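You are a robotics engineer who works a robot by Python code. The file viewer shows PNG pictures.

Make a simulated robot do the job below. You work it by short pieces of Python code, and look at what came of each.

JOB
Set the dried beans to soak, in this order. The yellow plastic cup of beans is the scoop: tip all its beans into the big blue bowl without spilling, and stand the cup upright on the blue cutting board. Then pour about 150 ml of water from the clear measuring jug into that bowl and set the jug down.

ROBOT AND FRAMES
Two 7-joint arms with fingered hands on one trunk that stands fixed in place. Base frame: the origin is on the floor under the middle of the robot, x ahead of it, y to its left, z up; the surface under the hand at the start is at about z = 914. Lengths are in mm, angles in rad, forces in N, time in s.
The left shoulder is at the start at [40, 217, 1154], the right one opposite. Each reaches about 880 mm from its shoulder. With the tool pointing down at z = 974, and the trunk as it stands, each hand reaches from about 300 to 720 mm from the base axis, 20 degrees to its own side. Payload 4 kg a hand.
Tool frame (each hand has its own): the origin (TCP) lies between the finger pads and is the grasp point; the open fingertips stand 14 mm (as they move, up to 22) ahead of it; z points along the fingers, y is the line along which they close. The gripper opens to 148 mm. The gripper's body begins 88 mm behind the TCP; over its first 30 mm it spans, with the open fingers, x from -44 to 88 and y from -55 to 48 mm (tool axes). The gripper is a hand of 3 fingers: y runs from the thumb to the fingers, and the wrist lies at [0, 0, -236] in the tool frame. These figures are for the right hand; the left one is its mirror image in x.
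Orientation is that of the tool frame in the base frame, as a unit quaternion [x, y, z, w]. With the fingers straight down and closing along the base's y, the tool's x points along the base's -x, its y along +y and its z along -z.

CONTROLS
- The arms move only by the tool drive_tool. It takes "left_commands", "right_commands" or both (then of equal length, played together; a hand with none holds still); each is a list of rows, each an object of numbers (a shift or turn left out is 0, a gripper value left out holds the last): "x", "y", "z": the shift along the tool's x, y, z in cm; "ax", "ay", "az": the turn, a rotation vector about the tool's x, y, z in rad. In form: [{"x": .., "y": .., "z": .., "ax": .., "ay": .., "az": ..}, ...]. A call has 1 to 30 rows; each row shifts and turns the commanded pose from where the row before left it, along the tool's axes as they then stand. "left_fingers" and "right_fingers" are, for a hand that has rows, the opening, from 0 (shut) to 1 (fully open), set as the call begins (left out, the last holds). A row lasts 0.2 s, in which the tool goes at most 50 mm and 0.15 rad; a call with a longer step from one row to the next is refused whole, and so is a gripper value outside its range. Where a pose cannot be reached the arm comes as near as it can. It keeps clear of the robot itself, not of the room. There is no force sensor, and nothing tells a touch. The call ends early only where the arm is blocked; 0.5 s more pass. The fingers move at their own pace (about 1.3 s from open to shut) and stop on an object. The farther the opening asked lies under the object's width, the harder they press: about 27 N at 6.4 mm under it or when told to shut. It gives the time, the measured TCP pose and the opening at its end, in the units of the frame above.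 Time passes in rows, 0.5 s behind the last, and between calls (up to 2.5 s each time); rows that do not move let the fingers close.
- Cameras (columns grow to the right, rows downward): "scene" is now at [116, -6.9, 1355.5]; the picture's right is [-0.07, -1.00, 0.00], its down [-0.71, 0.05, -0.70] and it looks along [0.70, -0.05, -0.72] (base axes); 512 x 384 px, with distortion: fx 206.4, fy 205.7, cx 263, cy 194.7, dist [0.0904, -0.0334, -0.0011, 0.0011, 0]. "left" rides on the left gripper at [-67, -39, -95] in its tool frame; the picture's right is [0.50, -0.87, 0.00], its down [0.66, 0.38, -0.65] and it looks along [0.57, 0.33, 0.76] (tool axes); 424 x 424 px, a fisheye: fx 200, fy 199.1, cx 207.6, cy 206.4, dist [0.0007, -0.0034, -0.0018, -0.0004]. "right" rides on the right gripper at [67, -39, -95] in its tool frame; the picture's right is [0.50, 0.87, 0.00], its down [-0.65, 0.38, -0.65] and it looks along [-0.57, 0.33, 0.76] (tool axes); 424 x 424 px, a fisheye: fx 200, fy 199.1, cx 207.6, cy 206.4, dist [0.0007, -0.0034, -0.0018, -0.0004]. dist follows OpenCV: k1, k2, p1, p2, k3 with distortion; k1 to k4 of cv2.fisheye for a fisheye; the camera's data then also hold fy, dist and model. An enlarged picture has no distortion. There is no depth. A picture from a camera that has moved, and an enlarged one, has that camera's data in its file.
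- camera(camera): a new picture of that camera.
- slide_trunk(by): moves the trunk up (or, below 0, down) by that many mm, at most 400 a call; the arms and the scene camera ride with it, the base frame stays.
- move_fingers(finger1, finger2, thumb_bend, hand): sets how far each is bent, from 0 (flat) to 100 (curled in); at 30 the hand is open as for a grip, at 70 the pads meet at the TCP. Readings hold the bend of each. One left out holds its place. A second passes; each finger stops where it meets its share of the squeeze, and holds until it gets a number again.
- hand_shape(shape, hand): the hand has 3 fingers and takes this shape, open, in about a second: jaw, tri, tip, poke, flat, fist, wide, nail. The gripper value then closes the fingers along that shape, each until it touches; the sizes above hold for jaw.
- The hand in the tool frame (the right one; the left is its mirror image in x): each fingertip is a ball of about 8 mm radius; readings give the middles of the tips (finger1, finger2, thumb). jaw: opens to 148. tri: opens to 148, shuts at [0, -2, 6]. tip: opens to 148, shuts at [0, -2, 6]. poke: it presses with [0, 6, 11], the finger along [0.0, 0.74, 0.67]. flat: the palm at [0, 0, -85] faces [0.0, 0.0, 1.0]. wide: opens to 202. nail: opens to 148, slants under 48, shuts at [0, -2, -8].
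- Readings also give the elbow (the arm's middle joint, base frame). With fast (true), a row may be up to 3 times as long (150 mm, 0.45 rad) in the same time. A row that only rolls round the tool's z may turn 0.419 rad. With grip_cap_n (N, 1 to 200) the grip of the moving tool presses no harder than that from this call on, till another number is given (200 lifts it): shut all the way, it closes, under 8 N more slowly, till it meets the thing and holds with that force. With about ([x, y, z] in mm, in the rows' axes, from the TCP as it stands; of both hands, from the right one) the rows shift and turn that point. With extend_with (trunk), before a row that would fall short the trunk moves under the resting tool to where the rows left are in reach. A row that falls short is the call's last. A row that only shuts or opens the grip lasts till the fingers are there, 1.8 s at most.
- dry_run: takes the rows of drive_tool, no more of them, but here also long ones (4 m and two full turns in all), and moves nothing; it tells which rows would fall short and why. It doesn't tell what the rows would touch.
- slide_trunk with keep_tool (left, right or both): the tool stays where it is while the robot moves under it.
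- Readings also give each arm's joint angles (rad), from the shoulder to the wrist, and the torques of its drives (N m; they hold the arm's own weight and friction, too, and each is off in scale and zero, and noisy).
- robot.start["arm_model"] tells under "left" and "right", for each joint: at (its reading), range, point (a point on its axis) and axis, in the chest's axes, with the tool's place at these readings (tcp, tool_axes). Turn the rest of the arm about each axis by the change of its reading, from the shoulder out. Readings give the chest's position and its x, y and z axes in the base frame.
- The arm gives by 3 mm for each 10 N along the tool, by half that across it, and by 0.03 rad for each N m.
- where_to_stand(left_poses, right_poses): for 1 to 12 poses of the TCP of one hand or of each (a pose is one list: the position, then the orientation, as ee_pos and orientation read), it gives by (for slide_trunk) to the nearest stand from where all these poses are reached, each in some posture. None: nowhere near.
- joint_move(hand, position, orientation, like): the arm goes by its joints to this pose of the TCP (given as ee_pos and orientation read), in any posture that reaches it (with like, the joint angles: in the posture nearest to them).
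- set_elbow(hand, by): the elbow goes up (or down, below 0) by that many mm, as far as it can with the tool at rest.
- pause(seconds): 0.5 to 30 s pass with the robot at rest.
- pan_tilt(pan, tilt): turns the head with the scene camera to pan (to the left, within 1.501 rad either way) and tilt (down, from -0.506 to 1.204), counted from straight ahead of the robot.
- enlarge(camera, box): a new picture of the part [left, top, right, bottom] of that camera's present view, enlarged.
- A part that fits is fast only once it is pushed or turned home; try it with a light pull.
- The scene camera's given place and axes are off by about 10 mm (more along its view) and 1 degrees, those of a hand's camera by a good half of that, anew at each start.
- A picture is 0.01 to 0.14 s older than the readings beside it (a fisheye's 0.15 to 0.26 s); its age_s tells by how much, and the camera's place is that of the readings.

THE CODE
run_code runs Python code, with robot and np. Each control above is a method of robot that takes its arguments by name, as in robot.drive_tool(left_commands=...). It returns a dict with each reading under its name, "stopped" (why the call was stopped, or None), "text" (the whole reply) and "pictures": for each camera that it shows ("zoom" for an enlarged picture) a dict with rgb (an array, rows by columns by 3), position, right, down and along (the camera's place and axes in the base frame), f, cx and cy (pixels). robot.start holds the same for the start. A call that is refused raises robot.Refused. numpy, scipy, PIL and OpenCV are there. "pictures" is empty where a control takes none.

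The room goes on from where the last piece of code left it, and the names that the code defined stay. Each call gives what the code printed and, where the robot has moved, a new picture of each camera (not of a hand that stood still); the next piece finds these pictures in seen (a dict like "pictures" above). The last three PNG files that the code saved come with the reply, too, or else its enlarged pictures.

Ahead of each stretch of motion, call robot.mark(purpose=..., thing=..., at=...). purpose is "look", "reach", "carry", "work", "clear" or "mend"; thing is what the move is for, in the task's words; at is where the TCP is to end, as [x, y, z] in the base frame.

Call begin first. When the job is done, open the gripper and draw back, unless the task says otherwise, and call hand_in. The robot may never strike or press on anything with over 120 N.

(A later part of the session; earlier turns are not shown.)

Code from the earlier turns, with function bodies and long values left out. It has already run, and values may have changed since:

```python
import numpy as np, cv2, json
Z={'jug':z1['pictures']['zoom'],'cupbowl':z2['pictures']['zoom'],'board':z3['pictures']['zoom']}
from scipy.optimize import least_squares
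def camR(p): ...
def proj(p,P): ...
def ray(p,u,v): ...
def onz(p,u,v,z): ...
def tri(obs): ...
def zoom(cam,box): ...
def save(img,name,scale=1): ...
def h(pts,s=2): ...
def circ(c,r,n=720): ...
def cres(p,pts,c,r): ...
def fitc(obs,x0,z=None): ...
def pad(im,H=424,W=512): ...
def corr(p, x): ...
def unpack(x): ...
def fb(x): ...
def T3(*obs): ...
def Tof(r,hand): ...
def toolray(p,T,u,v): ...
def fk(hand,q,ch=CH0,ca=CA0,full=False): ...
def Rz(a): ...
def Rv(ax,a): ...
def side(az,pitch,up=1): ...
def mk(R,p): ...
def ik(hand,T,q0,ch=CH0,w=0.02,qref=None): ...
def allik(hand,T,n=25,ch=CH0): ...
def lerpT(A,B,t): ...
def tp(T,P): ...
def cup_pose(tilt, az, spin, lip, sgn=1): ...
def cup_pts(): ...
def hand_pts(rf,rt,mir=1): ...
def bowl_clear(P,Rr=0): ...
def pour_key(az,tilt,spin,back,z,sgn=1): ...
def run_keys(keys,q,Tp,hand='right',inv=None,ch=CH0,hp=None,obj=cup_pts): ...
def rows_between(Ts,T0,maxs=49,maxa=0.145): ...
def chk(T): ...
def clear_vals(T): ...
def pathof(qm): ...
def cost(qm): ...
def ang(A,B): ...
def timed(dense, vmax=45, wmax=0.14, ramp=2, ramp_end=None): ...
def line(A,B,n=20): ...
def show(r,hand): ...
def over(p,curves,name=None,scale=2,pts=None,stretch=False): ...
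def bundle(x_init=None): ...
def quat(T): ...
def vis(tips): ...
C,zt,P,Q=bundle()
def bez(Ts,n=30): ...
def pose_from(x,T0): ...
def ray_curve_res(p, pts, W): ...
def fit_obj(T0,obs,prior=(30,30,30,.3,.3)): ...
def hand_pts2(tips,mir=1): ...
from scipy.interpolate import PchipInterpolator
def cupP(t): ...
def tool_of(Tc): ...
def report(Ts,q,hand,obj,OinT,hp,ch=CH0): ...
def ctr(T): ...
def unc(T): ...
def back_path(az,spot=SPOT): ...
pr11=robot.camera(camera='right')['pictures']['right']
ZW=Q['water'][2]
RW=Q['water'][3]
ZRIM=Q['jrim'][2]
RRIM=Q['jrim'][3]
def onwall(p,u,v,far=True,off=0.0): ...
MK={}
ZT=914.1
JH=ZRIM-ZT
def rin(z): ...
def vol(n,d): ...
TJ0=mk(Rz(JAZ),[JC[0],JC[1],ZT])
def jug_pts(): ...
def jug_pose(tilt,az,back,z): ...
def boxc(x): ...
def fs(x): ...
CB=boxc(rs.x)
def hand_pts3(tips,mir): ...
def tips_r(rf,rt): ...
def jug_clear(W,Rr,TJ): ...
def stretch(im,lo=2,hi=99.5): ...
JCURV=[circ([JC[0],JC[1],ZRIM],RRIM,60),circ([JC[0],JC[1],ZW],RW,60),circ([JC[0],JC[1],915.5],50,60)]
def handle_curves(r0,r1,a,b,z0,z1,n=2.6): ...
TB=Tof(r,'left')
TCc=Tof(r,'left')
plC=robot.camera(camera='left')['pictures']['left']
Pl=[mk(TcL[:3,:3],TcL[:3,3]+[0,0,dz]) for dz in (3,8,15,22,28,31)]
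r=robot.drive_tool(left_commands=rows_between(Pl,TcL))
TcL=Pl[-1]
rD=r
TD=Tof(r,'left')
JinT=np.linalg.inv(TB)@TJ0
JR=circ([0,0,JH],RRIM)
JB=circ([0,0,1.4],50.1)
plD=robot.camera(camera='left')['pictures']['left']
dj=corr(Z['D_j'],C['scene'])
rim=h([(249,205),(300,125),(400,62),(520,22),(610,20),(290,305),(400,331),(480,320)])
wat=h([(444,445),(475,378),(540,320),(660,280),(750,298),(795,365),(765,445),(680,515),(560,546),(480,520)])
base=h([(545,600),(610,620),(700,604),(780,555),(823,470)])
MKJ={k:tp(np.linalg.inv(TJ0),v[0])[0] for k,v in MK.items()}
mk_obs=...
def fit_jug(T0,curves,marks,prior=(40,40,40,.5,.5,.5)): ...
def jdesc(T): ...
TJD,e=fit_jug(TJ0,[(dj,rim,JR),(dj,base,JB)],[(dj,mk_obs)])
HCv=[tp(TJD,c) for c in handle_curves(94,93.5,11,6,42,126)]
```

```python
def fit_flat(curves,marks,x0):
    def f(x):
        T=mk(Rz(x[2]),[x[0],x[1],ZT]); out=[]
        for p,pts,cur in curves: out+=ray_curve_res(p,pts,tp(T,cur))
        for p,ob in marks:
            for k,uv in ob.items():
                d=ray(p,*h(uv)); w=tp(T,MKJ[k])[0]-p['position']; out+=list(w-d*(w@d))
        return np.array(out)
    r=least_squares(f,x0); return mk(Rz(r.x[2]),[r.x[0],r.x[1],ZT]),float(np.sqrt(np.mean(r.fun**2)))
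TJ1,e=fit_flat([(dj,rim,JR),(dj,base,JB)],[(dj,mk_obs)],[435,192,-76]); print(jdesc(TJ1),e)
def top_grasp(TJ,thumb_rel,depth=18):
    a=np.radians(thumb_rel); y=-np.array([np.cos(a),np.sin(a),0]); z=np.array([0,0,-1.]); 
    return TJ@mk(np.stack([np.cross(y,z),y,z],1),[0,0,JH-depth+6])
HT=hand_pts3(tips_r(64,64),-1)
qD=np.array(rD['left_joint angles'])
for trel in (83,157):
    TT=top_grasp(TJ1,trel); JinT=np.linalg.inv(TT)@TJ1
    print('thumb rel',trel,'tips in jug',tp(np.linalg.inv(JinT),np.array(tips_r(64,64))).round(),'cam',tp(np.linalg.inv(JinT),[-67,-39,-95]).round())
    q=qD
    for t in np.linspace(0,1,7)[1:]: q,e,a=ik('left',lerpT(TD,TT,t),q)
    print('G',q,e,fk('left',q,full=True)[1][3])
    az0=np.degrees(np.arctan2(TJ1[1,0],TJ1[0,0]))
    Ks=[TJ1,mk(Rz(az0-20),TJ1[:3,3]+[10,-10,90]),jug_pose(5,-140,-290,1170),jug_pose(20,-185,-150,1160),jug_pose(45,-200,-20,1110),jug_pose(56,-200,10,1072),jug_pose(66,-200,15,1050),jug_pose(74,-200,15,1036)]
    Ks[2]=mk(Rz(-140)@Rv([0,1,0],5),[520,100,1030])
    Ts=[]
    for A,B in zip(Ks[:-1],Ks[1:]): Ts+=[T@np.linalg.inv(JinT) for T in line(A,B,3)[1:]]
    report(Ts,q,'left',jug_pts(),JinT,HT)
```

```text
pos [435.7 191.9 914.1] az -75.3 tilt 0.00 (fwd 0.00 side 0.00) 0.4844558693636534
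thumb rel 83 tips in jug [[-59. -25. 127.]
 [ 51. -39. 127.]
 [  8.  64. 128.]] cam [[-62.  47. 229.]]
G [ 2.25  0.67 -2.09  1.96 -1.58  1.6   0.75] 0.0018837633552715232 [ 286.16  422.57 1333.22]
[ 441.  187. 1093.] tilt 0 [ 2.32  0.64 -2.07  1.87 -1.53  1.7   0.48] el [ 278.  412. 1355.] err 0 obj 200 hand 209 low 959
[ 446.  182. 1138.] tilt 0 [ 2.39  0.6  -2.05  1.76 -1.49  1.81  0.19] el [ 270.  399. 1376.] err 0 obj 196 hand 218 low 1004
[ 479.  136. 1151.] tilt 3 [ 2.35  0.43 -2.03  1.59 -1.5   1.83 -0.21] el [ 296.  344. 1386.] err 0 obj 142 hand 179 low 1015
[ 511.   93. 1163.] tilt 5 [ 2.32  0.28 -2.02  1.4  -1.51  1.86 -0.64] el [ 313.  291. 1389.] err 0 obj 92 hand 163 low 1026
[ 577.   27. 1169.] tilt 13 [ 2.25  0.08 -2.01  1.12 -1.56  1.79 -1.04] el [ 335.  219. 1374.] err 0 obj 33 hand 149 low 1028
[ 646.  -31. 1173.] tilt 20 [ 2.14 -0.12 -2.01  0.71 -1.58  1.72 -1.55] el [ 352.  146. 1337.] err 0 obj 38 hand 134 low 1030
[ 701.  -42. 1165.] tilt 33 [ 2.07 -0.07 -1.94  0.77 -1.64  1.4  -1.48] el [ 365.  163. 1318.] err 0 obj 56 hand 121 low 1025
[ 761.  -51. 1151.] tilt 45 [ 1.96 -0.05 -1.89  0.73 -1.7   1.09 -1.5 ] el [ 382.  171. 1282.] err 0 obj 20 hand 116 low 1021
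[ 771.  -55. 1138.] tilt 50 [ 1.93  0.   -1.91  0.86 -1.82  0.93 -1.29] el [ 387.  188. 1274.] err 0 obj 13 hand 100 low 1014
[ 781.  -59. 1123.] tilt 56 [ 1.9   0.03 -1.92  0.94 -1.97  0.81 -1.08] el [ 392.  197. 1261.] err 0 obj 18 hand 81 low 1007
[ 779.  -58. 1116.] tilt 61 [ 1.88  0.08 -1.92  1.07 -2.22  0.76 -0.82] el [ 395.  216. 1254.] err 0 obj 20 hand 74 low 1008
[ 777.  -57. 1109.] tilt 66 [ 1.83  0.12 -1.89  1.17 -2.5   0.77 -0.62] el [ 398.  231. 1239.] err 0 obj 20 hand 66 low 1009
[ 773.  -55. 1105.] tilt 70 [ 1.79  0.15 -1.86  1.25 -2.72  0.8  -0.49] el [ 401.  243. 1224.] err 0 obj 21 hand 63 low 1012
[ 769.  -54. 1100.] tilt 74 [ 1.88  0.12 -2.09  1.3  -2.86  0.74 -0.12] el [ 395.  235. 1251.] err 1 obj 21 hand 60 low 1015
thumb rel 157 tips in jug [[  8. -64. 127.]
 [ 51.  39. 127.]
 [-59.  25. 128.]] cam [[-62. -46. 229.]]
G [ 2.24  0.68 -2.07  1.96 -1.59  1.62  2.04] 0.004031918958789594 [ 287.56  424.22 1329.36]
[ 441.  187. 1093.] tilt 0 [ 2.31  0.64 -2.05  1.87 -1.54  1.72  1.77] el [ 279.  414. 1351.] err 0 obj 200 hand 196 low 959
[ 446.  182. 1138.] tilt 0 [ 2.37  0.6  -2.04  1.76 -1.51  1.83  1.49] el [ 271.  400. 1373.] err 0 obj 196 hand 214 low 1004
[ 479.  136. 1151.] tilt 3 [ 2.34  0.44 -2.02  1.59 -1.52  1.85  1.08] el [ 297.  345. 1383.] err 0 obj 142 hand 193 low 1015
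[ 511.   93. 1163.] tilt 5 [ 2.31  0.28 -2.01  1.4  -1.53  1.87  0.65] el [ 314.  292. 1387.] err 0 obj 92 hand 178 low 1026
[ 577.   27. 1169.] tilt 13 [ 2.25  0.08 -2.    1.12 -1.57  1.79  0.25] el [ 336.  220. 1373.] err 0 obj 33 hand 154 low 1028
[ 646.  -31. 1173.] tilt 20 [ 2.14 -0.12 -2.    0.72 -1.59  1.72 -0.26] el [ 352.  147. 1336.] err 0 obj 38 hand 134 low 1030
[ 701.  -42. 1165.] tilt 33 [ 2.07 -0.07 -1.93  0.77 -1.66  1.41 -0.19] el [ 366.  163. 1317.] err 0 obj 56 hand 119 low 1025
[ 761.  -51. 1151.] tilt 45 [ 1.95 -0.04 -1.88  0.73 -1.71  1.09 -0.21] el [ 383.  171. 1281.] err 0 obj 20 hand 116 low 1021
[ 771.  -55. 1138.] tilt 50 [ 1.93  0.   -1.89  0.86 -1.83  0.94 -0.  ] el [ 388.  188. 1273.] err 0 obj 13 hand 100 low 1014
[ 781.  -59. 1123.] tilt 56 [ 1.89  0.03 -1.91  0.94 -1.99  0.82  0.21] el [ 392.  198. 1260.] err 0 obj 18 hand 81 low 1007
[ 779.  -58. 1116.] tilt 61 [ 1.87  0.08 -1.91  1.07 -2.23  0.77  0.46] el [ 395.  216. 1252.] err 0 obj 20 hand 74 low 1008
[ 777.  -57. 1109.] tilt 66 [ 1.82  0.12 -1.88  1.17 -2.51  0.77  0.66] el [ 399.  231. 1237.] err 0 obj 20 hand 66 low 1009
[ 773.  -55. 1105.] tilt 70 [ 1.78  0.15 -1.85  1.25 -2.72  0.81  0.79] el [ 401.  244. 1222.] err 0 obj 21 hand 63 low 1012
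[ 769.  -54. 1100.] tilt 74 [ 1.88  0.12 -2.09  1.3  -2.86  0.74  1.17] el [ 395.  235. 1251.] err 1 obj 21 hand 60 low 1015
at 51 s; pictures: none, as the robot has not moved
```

```python
def hand_open(mir):
    Pp=[];Rr=[]
    for a in np.radians([30,150,270]):
        e=np.array([np.cos(a),np.sin(a),0]); k=6 if e[1]<0 else 0
        J=[e*32+[0,0,-98],e*(62+k)+[0,0,-52],e*(75+k/2)+[0,0,-19],e*83+[0,0,6]]
        for A,B in zip(J[:-1],J[1:]):
            for t in np.linspace(0,1,6): Pp.append(A*(1-t)+B*t); Rr.append(9.5)
    for z,r_ in((-85,10),(-85,30),(-88,48),(-110,52),(-136,48),(-170,38),(-200,45),(-236,50)):
        for p in circ([0,0,z],r_,24): Pp.append(p); Rr.append(0)
    cb=np.vstack([CB,[[76,-44,-88],[60,-35,-140]]])*[mir,1,1]
    return np.vstack([Pp,cb]),np.r_[Rr,np.full(len(cb),2)]
HO=hand_open(-1)
TT=top_grasp(TJ1,83); TTp=mk(TT[:3,:3],TT[:3,3]+[0,0,48]); print(TT[:3,3])
Tb=mk(TcL[:3,:3],TcL[:3,3]-TcL[:3,2]*6)
ps=[Tb[:3,3],Tb[:3,3]+[0,30,75],TTp[:3,3]+[-4,22,62],TTp[:3,3]]
dense=[]
for t in np.linspace(0,1,60):
    p=(1-t)**3*ps[0]+3*t*(1-t)**2*ps[1]+3*t*t*(1-t)*ps[2]+t**3*ps[3]
    dense.append(mk(lerpT(Tb,TTp,np.clip((t-0.06)/0.88,0,1))[:3,:3],p))
Pm=timed(dense,vmax=30,wmax=.135,ramp=2,ramp_end=2); q=qD
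for T in [Tb]+Pm+[lerpT(TTp,TT,.5),TT]:
    W=tp(T,HO[0]); q,e,a=ik('left',T,q); print(T[:3,3].round(),q,'err %.0f'%e,'jug %.0f handle %.0f'%jug_clear(W,HO[1],TJ1),'low %.0f'%(W[:,2]-HO[1]).min(),fk('left',q,full=True)[1][3].round())
print(robot.dry_run(left_commands=rows_between([Tb]+Pm+[TT],TcL))['text'])
```

```text
[ 435.67  191.91 1047.88]
[ 415.  266. 1034.] [ 1.55  1.31 -1.83  1.65 -0.51  1.48 -0.68] err 0 jug 22 handle 11 low 952 [ 165.  561. 1144.]
[ 415.  269. 1043.] [ 1.57  1.31 -1.82  1.64 -0.52  1.5  -0.66] err 0 jug 24 handle 12 low 961 [ 163.  562. 1146.]
[ 416.  272. 1056.] [ 1.64  1.33 -1.81  1.67 -0.6   1.48 -0.54] err 0 jug 26 handle 13 low 976 [ 158.  564. 1155.]
[ 417.  272. 1072.] [ 1.74  1.34 -1.8   1.71 -0.73  1.47 -0.36] err 0 jug 29 handle 15 low 993 [ 154.  565. 1167.]
[ 418.  270. 1086.] [ 1.85  1.33 -1.79  1.74 -0.86  1.47 -0.19] err 0 jug 33 handle 16 low 1010 [ 156.  563. 1180.]
[ 420.  265. 1098.] [ 1.94  1.29 -1.79  1.77 -0.99  1.5  -0.03] err 0 jug 39 handle 16 low 1027 [ 164.  559. 1194.]
[ 422.  257. 1108.] [ 2.02  1.25 -1.79  1.8  -1.1   1.54  0.1 ] err 0 jug 44 handle 15 low 1042 [ 175.  553. 1211.]
[ 424.  249. 1116.] [ 2.1   1.18 -1.81  1.82 -1.21  1.58  0.21] err 0 jug 48 handle 14 low 1056 [ 189.  543. 1231.]
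[ 426.  239. 1121.] [ 2.16  1.11 -1.83  1.84 -1.3   1.63  0.31] err 0 jug 49 handle 19 low 1068 [ 203.  530. 1253.]
[ 428.  229. 1124.] [ 2.21  1.03 -1.85  1.85 -1.37  1.67  0.39] err 0 jug 48 handle 25 low 1078 [ 219.  513. 1275.]
[ 430.  219. 1123.] [ 2.25  0.94 -1.89  1.86 -1.44  1.71  0.46] err 0 jug 47 handle 32 low 1085 [ 234.  493. 1298.]
[ 432.  210. 1120.] [ 2.28  0.84 -1.92  1.86 -1.5   1.75  0.52] err 0 jug 45 handle 37 low 1090 [ 249.  470. 1318.]
[ 434.  201. 1113.] [ 2.3   0.75 -1.96  1.87 -1.56  1.79  0.58] err 0 jug 42 handle 38 low 1091 [ 264.  444. 1336.]
[ 435.  196. 1105.] [ 2.3   0.68 -1.98  1.87 -1.59  1.81  0.62] err 0 jug 34 handle 37 low 1089 [ 275.  425. 1345.]
[ 436.  192. 1096.] [ 2.28  0.68 -1.98  1.88 -1.6   1.79  0.65] err 0 jug 29 handle 29 low 1080 [ 279.  423. 1341.]
[ 436.  192. 1072.] [ 2.23  0.69 -1.99  1.92 -1.62  1.73  0.7 ] err 0 jug 15 handle 13 low 1056 [ 286.  427. 1329.]
[ 436.  192. 1048.] [ 2.19  0.7  -1.99  1.96 -1.65  1.69  0.75] err 0 jug 8 handle 9 low 1032 [ 292.  429. 1317.]
every row is in reach
left fingertips at the last pose, as now bent (base frame): [[413.0, 219.0, 1042.0], [421.0, 159.0, 1043.0], [429.0, 191.0, 1057.0]]
at 51 s; pictures: scene
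```

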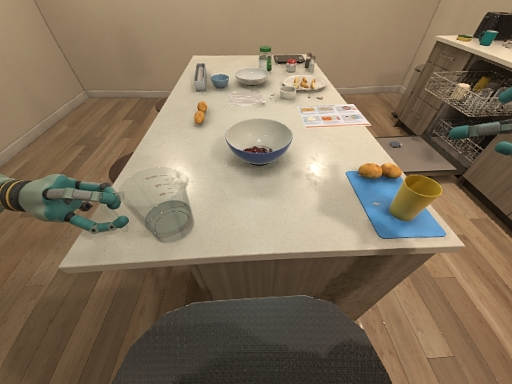

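```python
robot.mark(purpose='mend',thing='clear measuring jug (grip anew round its top)',at=[float(v) for v in TT[:3,3].round()])
Tb=mk(TcL[:3,:3],TcL[:3,3]-TcL[:3,2]*7+[0,0,-3])
rows=rows_between([Tb],TcL)+[dict(x=0.0)]*4
r=robot.drive_tool(left_commands=rows,left_fingers=1.0); show(r,'left'); TcL=Tb; rE=r; TE=Tof(r,'left')
Z['E_j']=zoom('scene',[95,165,210,262])
over(corr(Z['E_j'],C['scene']),[tp(TJ1,JR[::12]),tp(TJ1,JB[::12]),tp(TJ1,circ([0,0,ZW-ZT],RW,60))],'a.png',stretch=True,pts=tp(TJ1,np.array(list(MKJ.values()))))
```

```text
t 52.9 stopped None
  ee_pos [414.6, 267.2, 1033.7]
  orientation [-0.519, 0.546, -0.452, -0.478]
  opening 146.8
  bend [30.0, 30.0, 31.0]
  fingertips [[-71.2, 40.7, 5.9], [70.6, 41.0, 5.1], [-0.5, -81.7, 6.3]]
  joint angles [1.548, 1.307, -1.826, 1.646, -0.517, 1.491, -0.677]
  joint torques [10.77, -0.76, 6.08, -1.09, 0.94, 0.23, -0.11]
  elbow [162.2, 563.0, 1142.3]
  chest [2.2, 0.8, 1152.0]
at 53 s; pictures: scene, left, a.png
```

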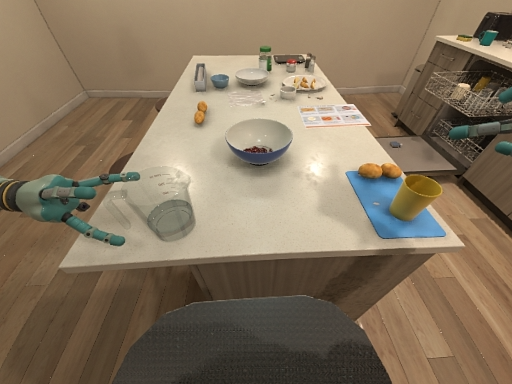

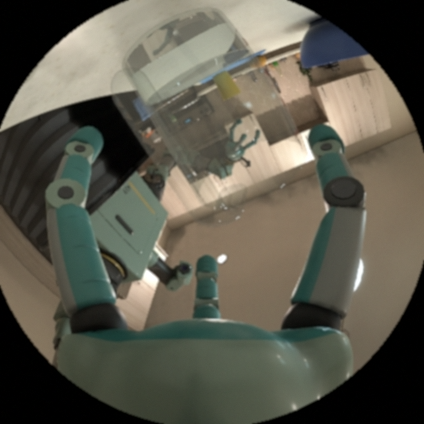

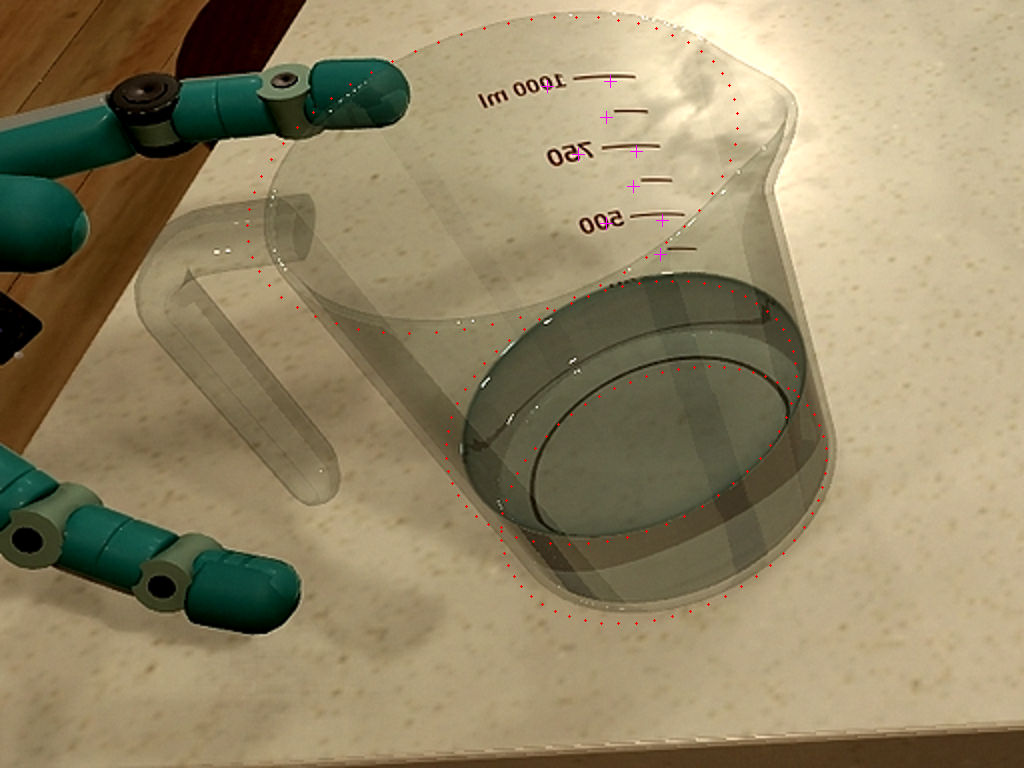

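```python
ej=corr(Z['E_j'],C['scene'])
rim=h([(265,205),(275,160),(420,52),(520,17),(600,12),(680,26),(305,290),(420,321),(500,315)])
wat=h([(461,440),(490,372),(555,312),(680,271),(760,290),(806,355),(775,435),(690,508),(580,537),(497,512)])
base=h([(560,590),(630,611),(715,594),(795,543),(835,460)])
mk_obs={'1000a':(573,79),'1000b':(636,77),'875':(631,111),'750a':(602,148),'750b':(660,146),'625':(656,180),'500a':(630,217),'500b':(685,215),'375':(682,249)}
TJ1,e=fit_flat([(ej,rim,JR),(ej,base,JB),(ej,wat,circ([0,0,ZW-ZT],RW))],[(ej,mk_obs)],[440,190,-78]); print(jdesc(TJ1),e)
TT=top_grasp(TJ1,83); TTp=mk(TT[:3,:3],TT[:3,3]+[0,0,46]); print(TT[:3,3])
ps=[TcL[:3,3],TcL[:3,3]+[0,28,75],TTp[:3,3]+[-4,22,62],TTp[:3,3]]
dense=[]
for t in np.linspace(0,1,60):
    p=(1-t)**3*ps[0]+3*t*(1-t)**2*ps[1]+3*t*t*(1-t)*ps[2]+t**3*ps[3]
    dense.append(mk(lerpT(TcL,TTp,np.clip((t-0.06)/0.88,0,1))[:3,:3],p))
Pm=timed(dense,vmax=30,wmax=.135,ramp=2,ramp_end=2)
cl=np.array([jug_clear(tp(T,HO[0]),HO[1],TJ1) for T in Pm]); print(cl.min(0))
if cl.min()>9:
    r=robot.drive_tool(left_commands=rows_between(Pm,TcL)); show(r,'left'); TcL=Pm[-1]; rF=r; TF=Tof(r,'left'); print(np.linalg.inv(TcL)@TF)
    plF=robot.camera(camera='left')['pictures']['left']; Z['F_j']=zoom('scene',[85,130,225,260])
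    JW0=circ([0,0,ZW-ZT],RW)
    over(corr(plF,C['left']),[tp(TJ1,JR[::12]),tp(TJ1,JW0[::12])],'a.png')
    over(corr(Z['F_j'],C['scene']),[tp(TJ1,JR[::12]),tp(TJ1,JW0[::12])],'b.png',pts=tp(TF,np.array(r['left_fingertips'])))
    print(tp(np.linalg.inv(TJ1)@TF,np.array(r['left_fingertips'])))
```

```text
pos [438.6 188.9 914.1] az -79.0 tilt 0.00 (fwd 0.00 side 0.00) 0.624656568316125
[ 438.62  188.91 1047.88]
[24.87 18.58]
t 56.8 stopped None
  ee_pos [439.5, 188.7, 1094.4]
  orientation [0.731, -0.682, 0.002, 0.003]
  opening 146.8
  bend [30.0, 30.0, 30.0]
  fingertips [[-71.2, 40.7, 5.9], [70.6, 41.0, 5.1], [-0.5, -81.7, 6.3]]
  joint angles [2.267, 0.677, -1.965, 1.876, -1.6, 1.789, 0.585]
  joint torques [13.7, -3.38, 4.98, -3.23, -0.21, -0.29, -0.1]
  elbow [276.6, 422.5, 1338.5]
  chest [3.8, -1.0, 1153.2]
[[ 1.   -0.    0.01  0.27]
 [ 0.    1.    0.   -0.86]
 [-0.01 -0.    1.   -0.52]
 [ 0.    0.    0.    1.  ]]
[[-75.24 -30.84 173.97]
 [ 65.44 -48.55 175.76]
 [  9.96  81.95 173.86]]
at 57 s; pictures: scene, left, a.png, b.png
```

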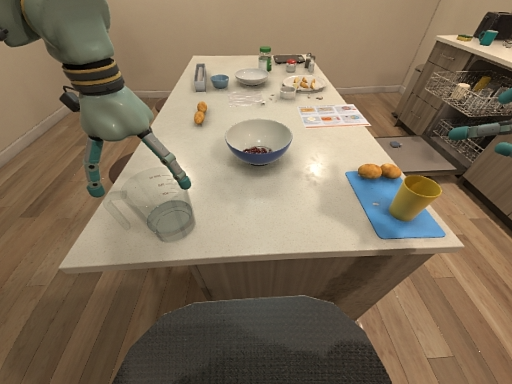

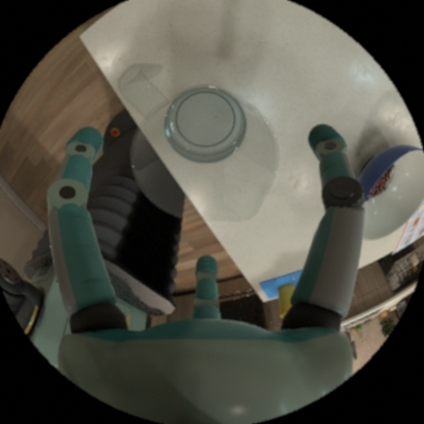

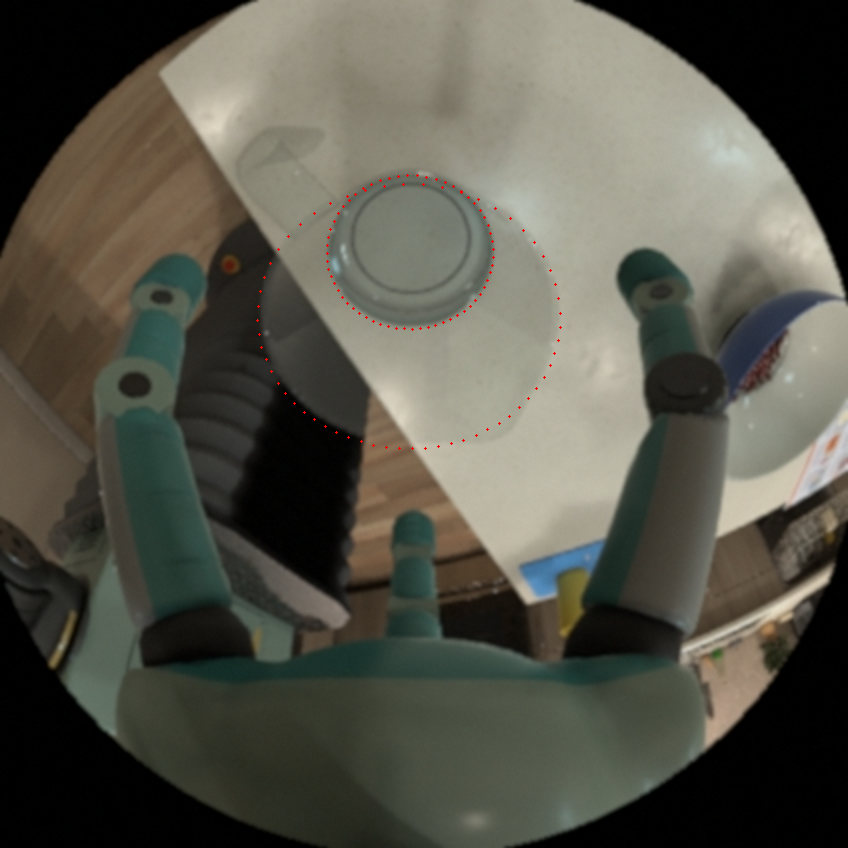

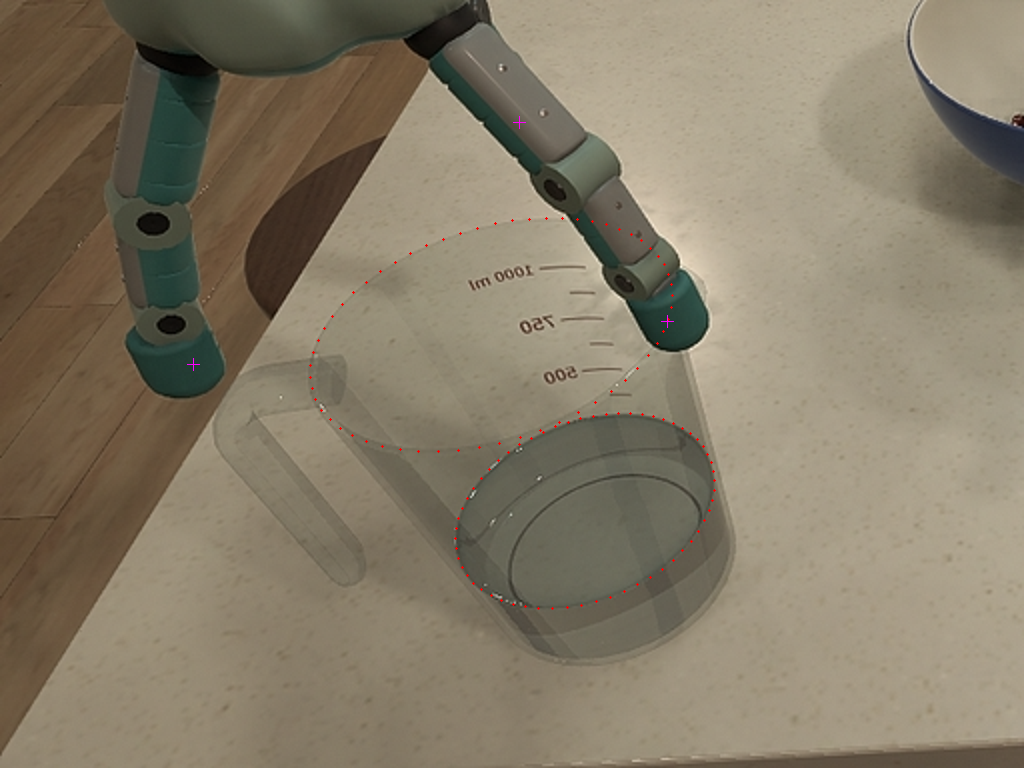

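```python
Pd=[lerpT(TcL,TT,f) for f in (0.25,0.58,0.85,1.0)]
r=robot.drive_tool(left_commands=rows_between(Pd,TcL)); TcL=TT; print(r['stopped'],r['left_ee_pos'])
if r['stopped'] is None:
    r=robot.drive_tool(left_commands=[dict(x=0.0)],left_fingers=0.62); show(r,'left'); rG=r; TGm=Tof(r,'left')
    plG=robot.camera(camera='left')['pictures']['left']; Z['G_j']=zoom('scene',[95,150,215,260])
    over(corr(plG,C['left']),[tp(TJ1,JR[::12]),tp(TJ1,JW0[::12])],'a.png')
    over(corr(Z['G_j'],C['scene']),[tp(TJ1,JR[::12]),tp(TJ1,JW0[::12])],'b.png',pts=tp(TGm,np.array(r['left_fingertips'])))
    t=tp(np.linalg.inv(TJ1)@TGm,np.array(r['left_fingertips'])); print(t,np.hypot(t[:,0],t[:,1]))
```

```text
None [439.6, 190.6, 1048.2]
t 59.4 stopped None
  ee_pos [439.1, 190.5, 1048.0]
  orientation [0.731, -0.682, 0.002, 0.003]
  opening 112.4
  bend [40.0, 41.0, 39.0]
  fingertips [[-55.0, 30.6, 5.9], [54.2, 30.7, 5.8], [-0.1, -64.6, 6.7]]
  joint angles [2.176, 0.698, -1.974, 1.944, -1.656, 1.696, 0.675]
  joint torques [14.13, -3.48, 5.0, -3.69, -0.6, -0.4, -0.12]
  elbow [291.8, 429.6, 1316.2]
  chest [3.5, -1.1, 1153.2]
[[-59.77 -22.85 127.66]
 [ 48.59 -36.37 128.53]
 [  6.41  64.88 127.09]] [63.99 60.69 65.19]
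at 59 s; pictures: scene, left, a.png, b.png
```

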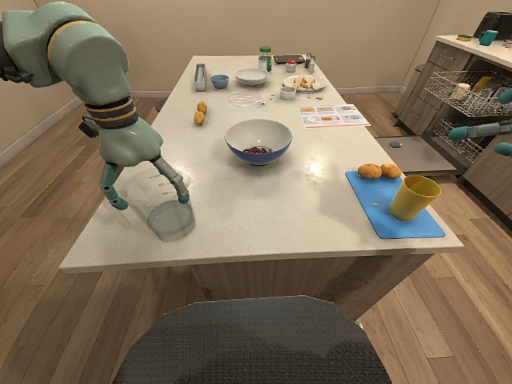

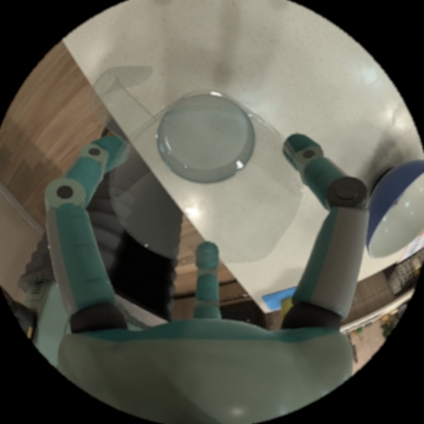

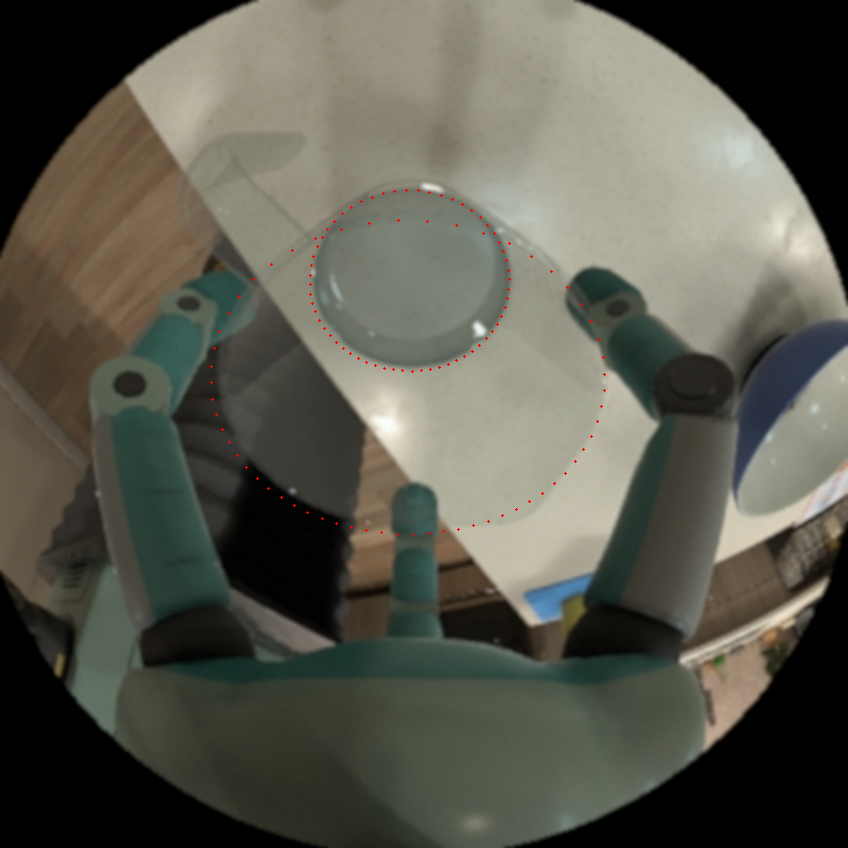

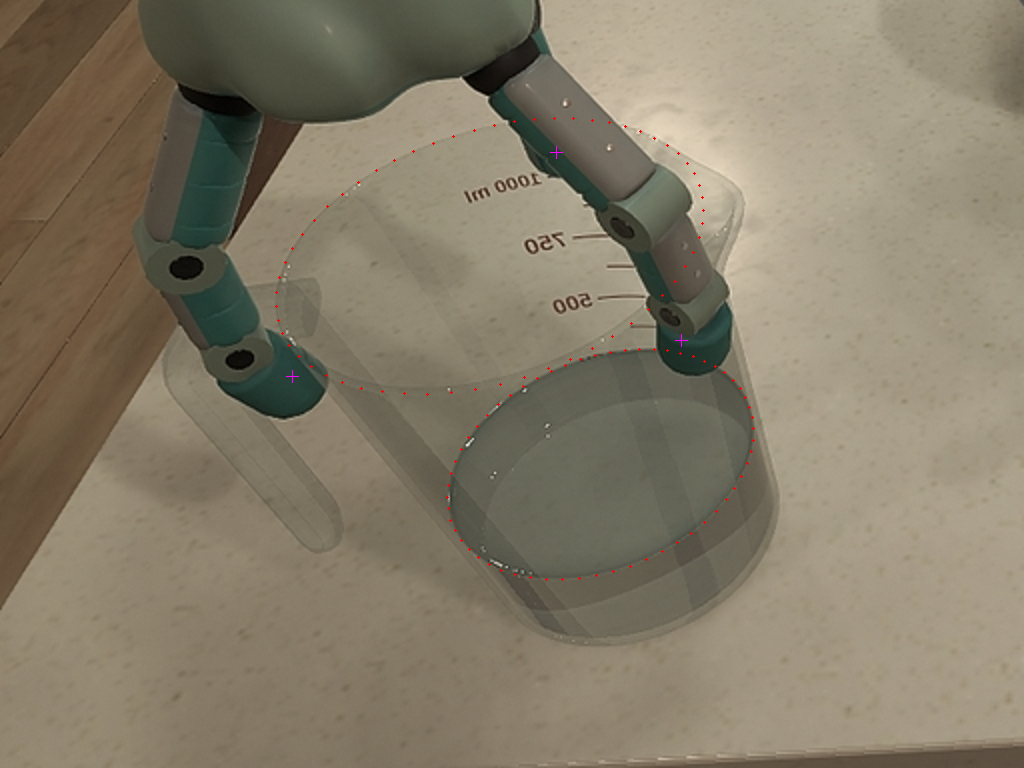

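```python
TJ2=mk(TJ1[:3,:3],TJ1[:3,3]+[0.6,1.2,0.3])
JinT=np.linalg.inv(TGm)@TJ2; TiJ=np.linalg.inv(JinT)
HT=hand_pts3(rG['left_fingertips'],-1)
JK=[(35,-55,1135),(45,-15,1114),(52,4,1090),(58,13,1070),(66,16,1049),(76,16,1032)]
jk=PchipInterpolator([k[0] for k in JK],[k[1:] for k in JK])
qG=np.array(rG['left_joint angles'])
def carry_path(azp,tend=48,n=70):
    Te=jug_pose(tend,azp,*jk(tend)); az0=np.degrees(np.arctan2(TJ2[1,0],TJ2[0,0]))
    c0=tp(TJ2,[0,0,100])[0]; ce=tp(Te,[0,0,100])[0]
    ps=[c0,c0+[0,0,135],ce+[-190,75,40],ce]; out=[]
    for t in np.linspace(0,1,n):
        p=(1-t)**3*ps[0]+3*t*(1-t)**2*ps[1]+3*t*t*(1-t)*ps[2]+t**3*ps[3]
        u=np.clip((t-0.08)/0.72,0,1); u=u*u*(3-2*u)*0.5+u*0.5
        w=np.clip((t-0.45)/0.55,0,1); w=w**1.35
        R=Rz(az0+(azp-az0)*u)@Rv([0,1,0],tend*w); out.append(mk(R,p-R@np.array([0,0,100.])))
    return out
for azp in (-205,-215):
    print(azp); D=[T@TiJ for T in carry_path(azp)]
    q=report(D[::6]+[D[-1]],qG,'left',jug_pts(),JinT,HT)
    q=report([jug_pose(t,azp,*jk(t))@TiJ for t in range(52,77,4)],q,'left',jug_pts(),JinT,HT)
    Tj=jug_pose(62,azp,*jk(62)); print('right cam',proj(corr(pr11,C['right']),tp(Tj,[[70,0,146],[0,0,0],[-60,0,146],[50,0,0]])).round())
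```

```text
-205
[ 439.  190. 1048.] tilt 0 [ 2.17  0.7  -1.98  1.94 -1.66  1.7   0.67] el [ 294.  429. 1313.] err 0 obj 200 hand 204 low 914
[ 443.  186. 1081.] tilt 0 [ 2.23  0.67 -1.96  1.88 -1.62  1.76  0.6 ] el [ 289.  421. 1330.] err 0 obj 197 hand 206 low 947
[ 453.  175. 1108.] tilt 0 [ 2.26  0.62 -1.96  1.79 -1.59  1.82  0.35] el [ 292.  404. 1345.] err 0 obj 184 hand 195 low 974
[ 470.  158. 1131.] tilt 0 [ 2.27  0.54 -1.95  1.66 -1.57  1.87  0.02] el [ 299.  379. 1358.] err 0 obj 161 hand 181 low 997
[ 493.  136. 1148.] tilt 0 [ 2.27  0.44 -1.96  1.51 -1.56  1.91 -0.36] el [ 311.  347. 1366.] err 0 obj 131 hand 168 low 1015
[ 521.  110. 1162.] tilt 0 [ 2.25  0.32 -1.97  1.31 -1.55  1.97 -0.79] el [ 325.  305. 1369.] err 0 obj 96 hand 161 low 1028
[ 552.   80. 1171.] tilt 3 [ 2.24  0.2  -1.99  1.13 -1.57  1.98 -1.18] el [ 336.  260. 1369.] err 0 obj 58 hand 158 low 1035
[ 586.   51. 1176.] tilt 9 [ 2.21  0.11 -1.98  1.01 -1.6   1.91 -1.47] el [ 343.  229. 1363.] err 0 obj 41 hand 156 low 1037
[ 623.   23. 1177.] tilt 16 [ 2.17  0.07 -1.93  0.93 -1.62  1.77 -1.66] el [ 351.  214. 1350.] err 0 obj 33 hand 153 low 1035
[ 663.   -3. 1174.] tilt 24 [ 2.1   0.05 -1.87  0.87 -1.63  1.59 -1.79] el [ 363.  207. 1331.] err 0 obj 53 hand 133 low 1032
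[ 705.  -28. 1167.] tilt 33 [ 2.03  0.02 -1.82  0.81 -1.67  1.4  -1.74] el [ 374.  195. 1309.] err 0 obj 64 hand 124 low 1027
[ 749.  -50. 1156.] tilt 43 [ 1.94 -0.01 -1.79  0.75 -1.73  1.17 -1.65] el [ 384.  182. 1281.] err 0 obj 31 hand 123 low 1023
[ 771.  -60. 1149.] tilt 48 [ 1.9  -0.03 -1.77  0.7  -1.76  1.05 -1.61] el [ 389.  174. 1265.] err 0 obj 18 hand 112 low 1022
[ 777.  -62. 1138.] tilt 52 [ 1.87  0.01 -1.78  0.8  -1.84  0.93 -1.45] el [ 393.  189. 1256.] err 0 obj 21 hand 98 low 1016
[ 780.  -64. 1128.] tilt 56 [ 1.85  0.05 -1.79  0.91 -1.95  0.83 -1.28] el [ 396.  204. 1248.] err 0 obj 22 hand 86 low 1011
[ 780.  -64. 1119.] tilt 60 [ 1.82  0.09 -1.8   1.01 -2.12  0.76 -1.09] el [ 398.  220. 1239.] err 0 obj 22 hand 77 low 1009
[ 778.  -63. 1111.] tilt 64 [ 1.79  0.13 -1.78  1.11 -2.33  0.73 -0.9 ] el [ 401.  235. 1226.] err 0 obj 20 hand 70 low 1008
[ 774.  -61. 1106.] tilt 68 [ 1.74  0.17 -1.75  1.2  -2.55  0.74 -0.75] el [ 403.  249. 1210.] err 0 obj 20 hand 65 low 1009
[ 770.  -59. 1101.] tilt 72 [ 1.68  0.2  -1.7   1.27 -2.76  0.76 -0.64] el [ 404.  261. 1190.] err 0 obj 20 hand 62 low 1012
[ 766.  -57. 1097.] tilt 76 [ 1.68  0.22 -1.73  1.3  -2.86  0.73 -0.52] el [ 403.  268. 1188.] err 2 obj 21 hand 60 low 1016
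right cam [[115.   1.]
 [175.  -0.]
 [153. -39.]
 [162.  12.]]
-215
[ 439.  190. 1048.] tilt 0 [ 2.17  0.7  -1.98  1.94 -1.66  1.7   0.67] el [ 294.  429. 1313.] err 0 obj 200 hand 204 low 914
[ 443.  186. 1081.] tilt 0 [ 2.23  0.67 -1.96  1.88 -1.62  1.76  0.6 ] el [ 290.  421. 1330.] err 0 obj 197 hand 206 low 947
[ 453.  174. 1108.] tilt 0 [ 2.26  0.61 -1.96  1.79 -1.59  1.82  0.33] el [ 292.  404. 1346.] err 0 obj 183 hand 195 low 974
[ 469.  156. 1131.] tilt 0 [ 2.27  0.54 -1.95  1.67 -1.57  1.87 -0.01] el [ 300.  379. 1358.] err 0 obj 161 hand 180 low 997
[ 491.  133. 1148.] tilt 0 [ 2.27  0.44 -1.95  1.51 -1.56  1.91 -0.41] el [ 312.  345. 1366.] err 0 obj 130 hand 168 low 1015
[ 519.  105. 1162.] tilt 0 [ 2.25  0.32 -1.97  1.32 -1.55  1.97 -0.86] el [ 325.  304. 1369.] err 0 obj 95 hand 163 low 1028
[ 549.   74. 1171.] tilt 3 [ 2.24  0.19 -1.98  1.14 -1.57  1.98 -1.27] el [ 335.  260. 1369.] err 0 obj 57 hand 161 low 1035
[ 582.   44. 1176.] tilt 9 [ 2.21  0.12 -1.96  1.03 -1.59  1.9  -1.57] el [ 343.  232. 1363.] err 0 obj 42 hand 159 low 1037
[ 618.   15. 1177.] tilt 16 [ 2.16  0.09 -1.9   0.95 -1.61  1.76 -1.8 ] el [ 352.  219. 1349.] err 0 obj 35 hand 155 low 1035
[ 658.  -11. 1174.] tilt 24 [ 2.08  0.07 -1.83  0.86 -1.6   1.59 -1.97] el [ 365.  211. 1326.] err 0 obj 51 hand 133 low 1032
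[ 700.  -36. 1167.] tilt 33 [ 2.    0.04 -1.77  0.78 -1.62  1.4  -1.95] el [ 377.  200. 1302.] err 0 obj 57 hand 126 low 1027
[ 744.  -58. 1156.] tilt 43 [ 1.91  0.   -1.72  0.7  -1.64  1.17 -1.9 ] el [ 388.  188. 1273.] err 0 obj 30 hand 126 low 1023
[ 767.  -67. 1149.] tilt 48 [ 1.86 -0.02 -1.68  0.64 -1.64  1.06 -1.9 ] el [ 392.  179. 1255.] err 0 obj 18 hand 112 low 1022
[ 772.  -71. 1138.] tilt 52 [ 1.83  0.03 -1.68  0.76 -1.7   0.93 -1.77] el [ 397.  196. 1244.] err 0 obj 21 hand 98 low 1016
[ 775.  -73. 1128.] tilt 56 [ 1.8   0.07 -1.69  0.86 -1.78  0.81 -1.63] el [ 400.  213. 1234.] err 0 obj 22 hand 86 low 1011
[ 775.  -73. 1119.] tilt 60 [ 1.77  0.12 -1.69  0.97 -1.89  0.7  -1.45] el [ 402.  231. 1223.] err 0 obj 22 hand 77 low 1009
[ 773.  -71. 1111.] tilt 64 [ 1.73  0.17 -1.68  1.07 -2.07  0.63 -1.27] el [ 403.  247. 1210.] err 0 obj 20 hand 70 low 1008
[ 770.  -69. 1106.] tilt 68 [ 1.68  0.21 -1.64  1.16 -2.28  0.59 -1.11] el [ 404.  263. 1191.] err 0 obj 20 hand 65 low 1009
[ 766.  -67. 1101.] tilt 72 [ 1.61  0.24 -1.56  1.23 -2.49  0.59 -0.99] el [ 403.  275. 1167.] err 0 obj 20 hand 62 low 1012
[ 762.  -64. 1097.] tilt 76 [ 1.53  0.27 -1.48  1.28 -2.68  0.59 -0.91] el [ 402.  285. 1140.] err 0 obj 21 hand 60 low 1016
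right cam [[115.   1.]
 [179.   4.]
 [155. -38.]
 [166.  16.]]
at 59 s; pictures: none, as the robot has not moved
```

```python
AZJ=-213
Dj=carry_path(AZJ,n=101); Dt=[T@TiJ for T in Dj]
k1=34
P1=timed(Dt[:k1+1],vmax=20,wmax=.1,ramp=3,ramp_end=2); print(len(P1))
robot.mark(purpose='carry',thing='clear measuring jug to the bowl',at=[float(v) for v in Dt[-1][:3,3].round()])
r=robot.drive_tool(left_commands=rows_between(P1,TcL)); show(r,'left'); TcL=P1[-1]; rH=r; TH=Tof(r,'left'); print(np.linalg.inv(TcL)@TH)
def jbox(cam,TJ,m=8):
    p=corr(robot.camera(camera=cam)['pictures'][cam],C[cam]); uv=proj(p,tp(TJ,np.vstack([jug_pts(),[[-100,0,140],[-100,0,30]]])))
    a=uv.min(0)-m; b=uv.max(0)+m; H_,W_=p['rgb'].shape[:2]; return [max(a[0],0),max(a[1],0),min(b[0],W_),min(b[1],H_)]
Z['H_j']=zoom('scene',jbox('scene',TH@JinT)); plH=robot.camera(camera='left')['pictures']['left']
Tj=TH@JinT
over(corr(plH,C['left']),[tp(Tj,JR[::12]),tp(Tj,JW0[::12])],'a.png')
over(corr(Z['H_j'],C['scene']),[tp(Tj,JR[::12]),tp(Tj,JW0[::12]),tp(Tj,JB[::12])],'b.png',pts=tp(Tj,np.array(list(MKJ.values()))),stretch=True)
```

```text
12
t 62.4 stopped None
  ee_pos [491.0, 135.2, 1146.7]
  orientation [-0.422, 0.907, -0.002, -0.006]
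  opening 111.5
  bend [40.0, 41.0, 41.0]
  fingertips [[-54.8, 31.8, 6.6], [54.2, 30.7, 5.8], [-0.1, -64.6, 6.7]]
  joint angles [2.272, 0.456, -1.948, 1.531, -1.562, 1.913, -0.363]
  joint torques [17.2, -1.82, 5.77, -4.32, 0.02, -0.29, -0.17]
  elbow [310.3, 350.2, 1364.3]
  chest [4.7, -1.8, 1154.0]
[[ 1.    0.    0.01 -0.74]
 [-0.    1.   -0.   -1.17]
 [-0.01  0.    1.    0.32]
 [ 0.    0.    0.    1.  ]]
at 62 s; pictures: scene, left, a.png, b.png
```

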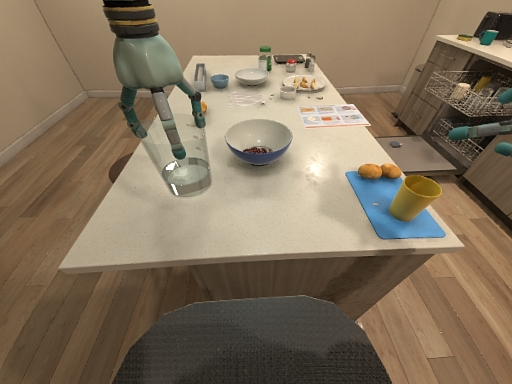

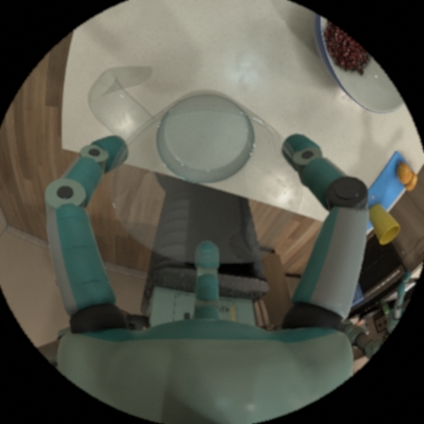

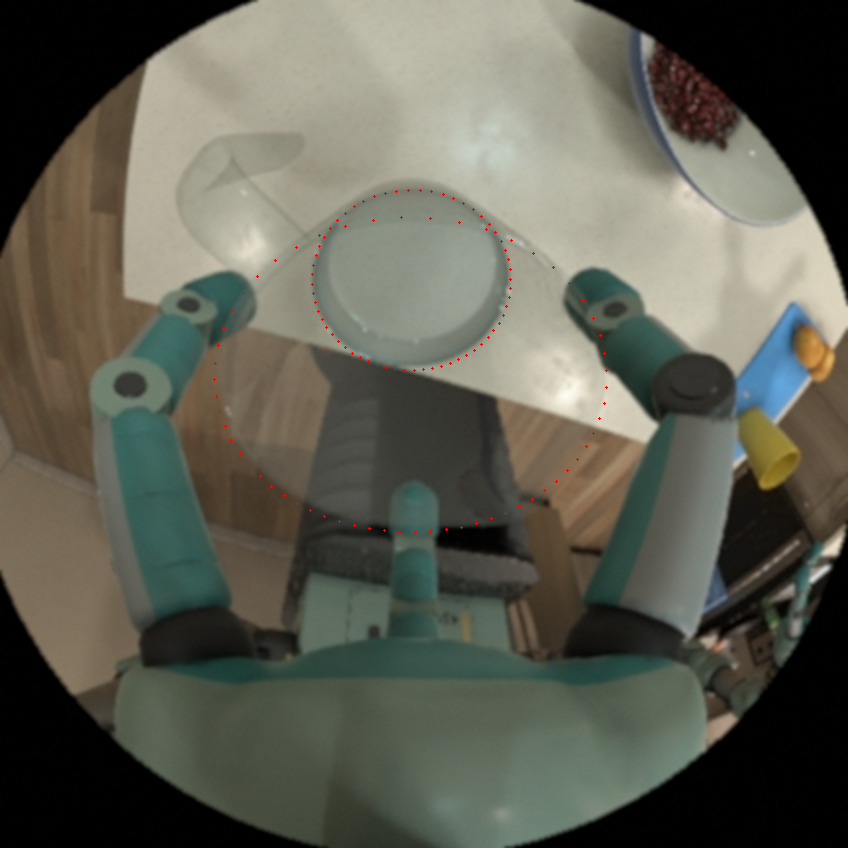

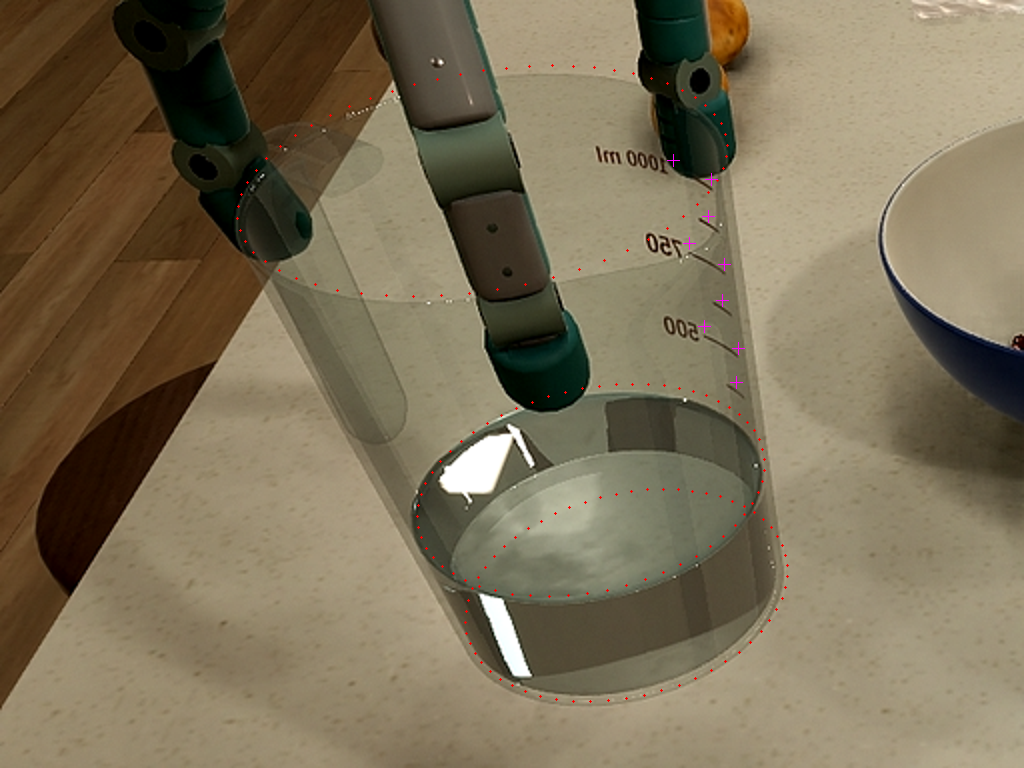

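```python
Z['H_l']=zoom('left',[140,80,270,200]); Z['H_l2']=zoom('left',[95,80,320,280])
over(corr(Z['H_l'],C['left']),[tp(Tj,JR[::12]),tp(Tj,JW0[::12]),tp(Tj,JB[::12])],'a.png',stretch=True)
over(corr(Z['H_l2'],C['left']),[tp(Tj,JR[::12])],'b.png',stretch=True,pts=tp(Tj,np.vstack([list(MKJ.values()),[71,0,JH]])))
hj=corr(Z['H_j'],C['scene'])
rim=h([(234,222),(262,172),(350,116),(540,73),(620,82),(290,278),(400,301),(450,301)])
wat=h([(412,515),(440,462),(490,424),(620,393),(700,403),(750,434),(763,470),(735,530),(660,582),(550,603),(450,581)])
base=h([(480,657),(525,685),(590,696),(680,680),(750,636),(783,575)])
mo={'1000a':(672,167),'1000b':(712,189),'750a':(688,251),'750b':(726,273),'500a':(703,334),'500b':(739,356)}
Th,e=fit_jug(Tj,[(hj,rim,JR),(hj,base,JB)],[(hj,mo)],prior=(2,2,2,.1,.1,.1)); print(jdesc(Tj)); print(jdesc(Th),e)
print(fitc([(hj,wat)],[491,135,1057,50.5]), tp(Th,[0,0,44.3]))
```

```text
pos [ 490.4  134.2 1013.1] az -123.0 tilt 0.32 (fwd -0.32 side -0.03)
pos [ 494.   136.2 1009.5] az -125.6 tilt 0.65 (fwd -0.65 side 0.07) 0.7489761976459026
(array([ 111.9,  -13.3, 1355.4,    0. ]), 0.0) [[ 494.24  136.68 1053.78]]
at 62 s; pictures: a.png, b.png
```

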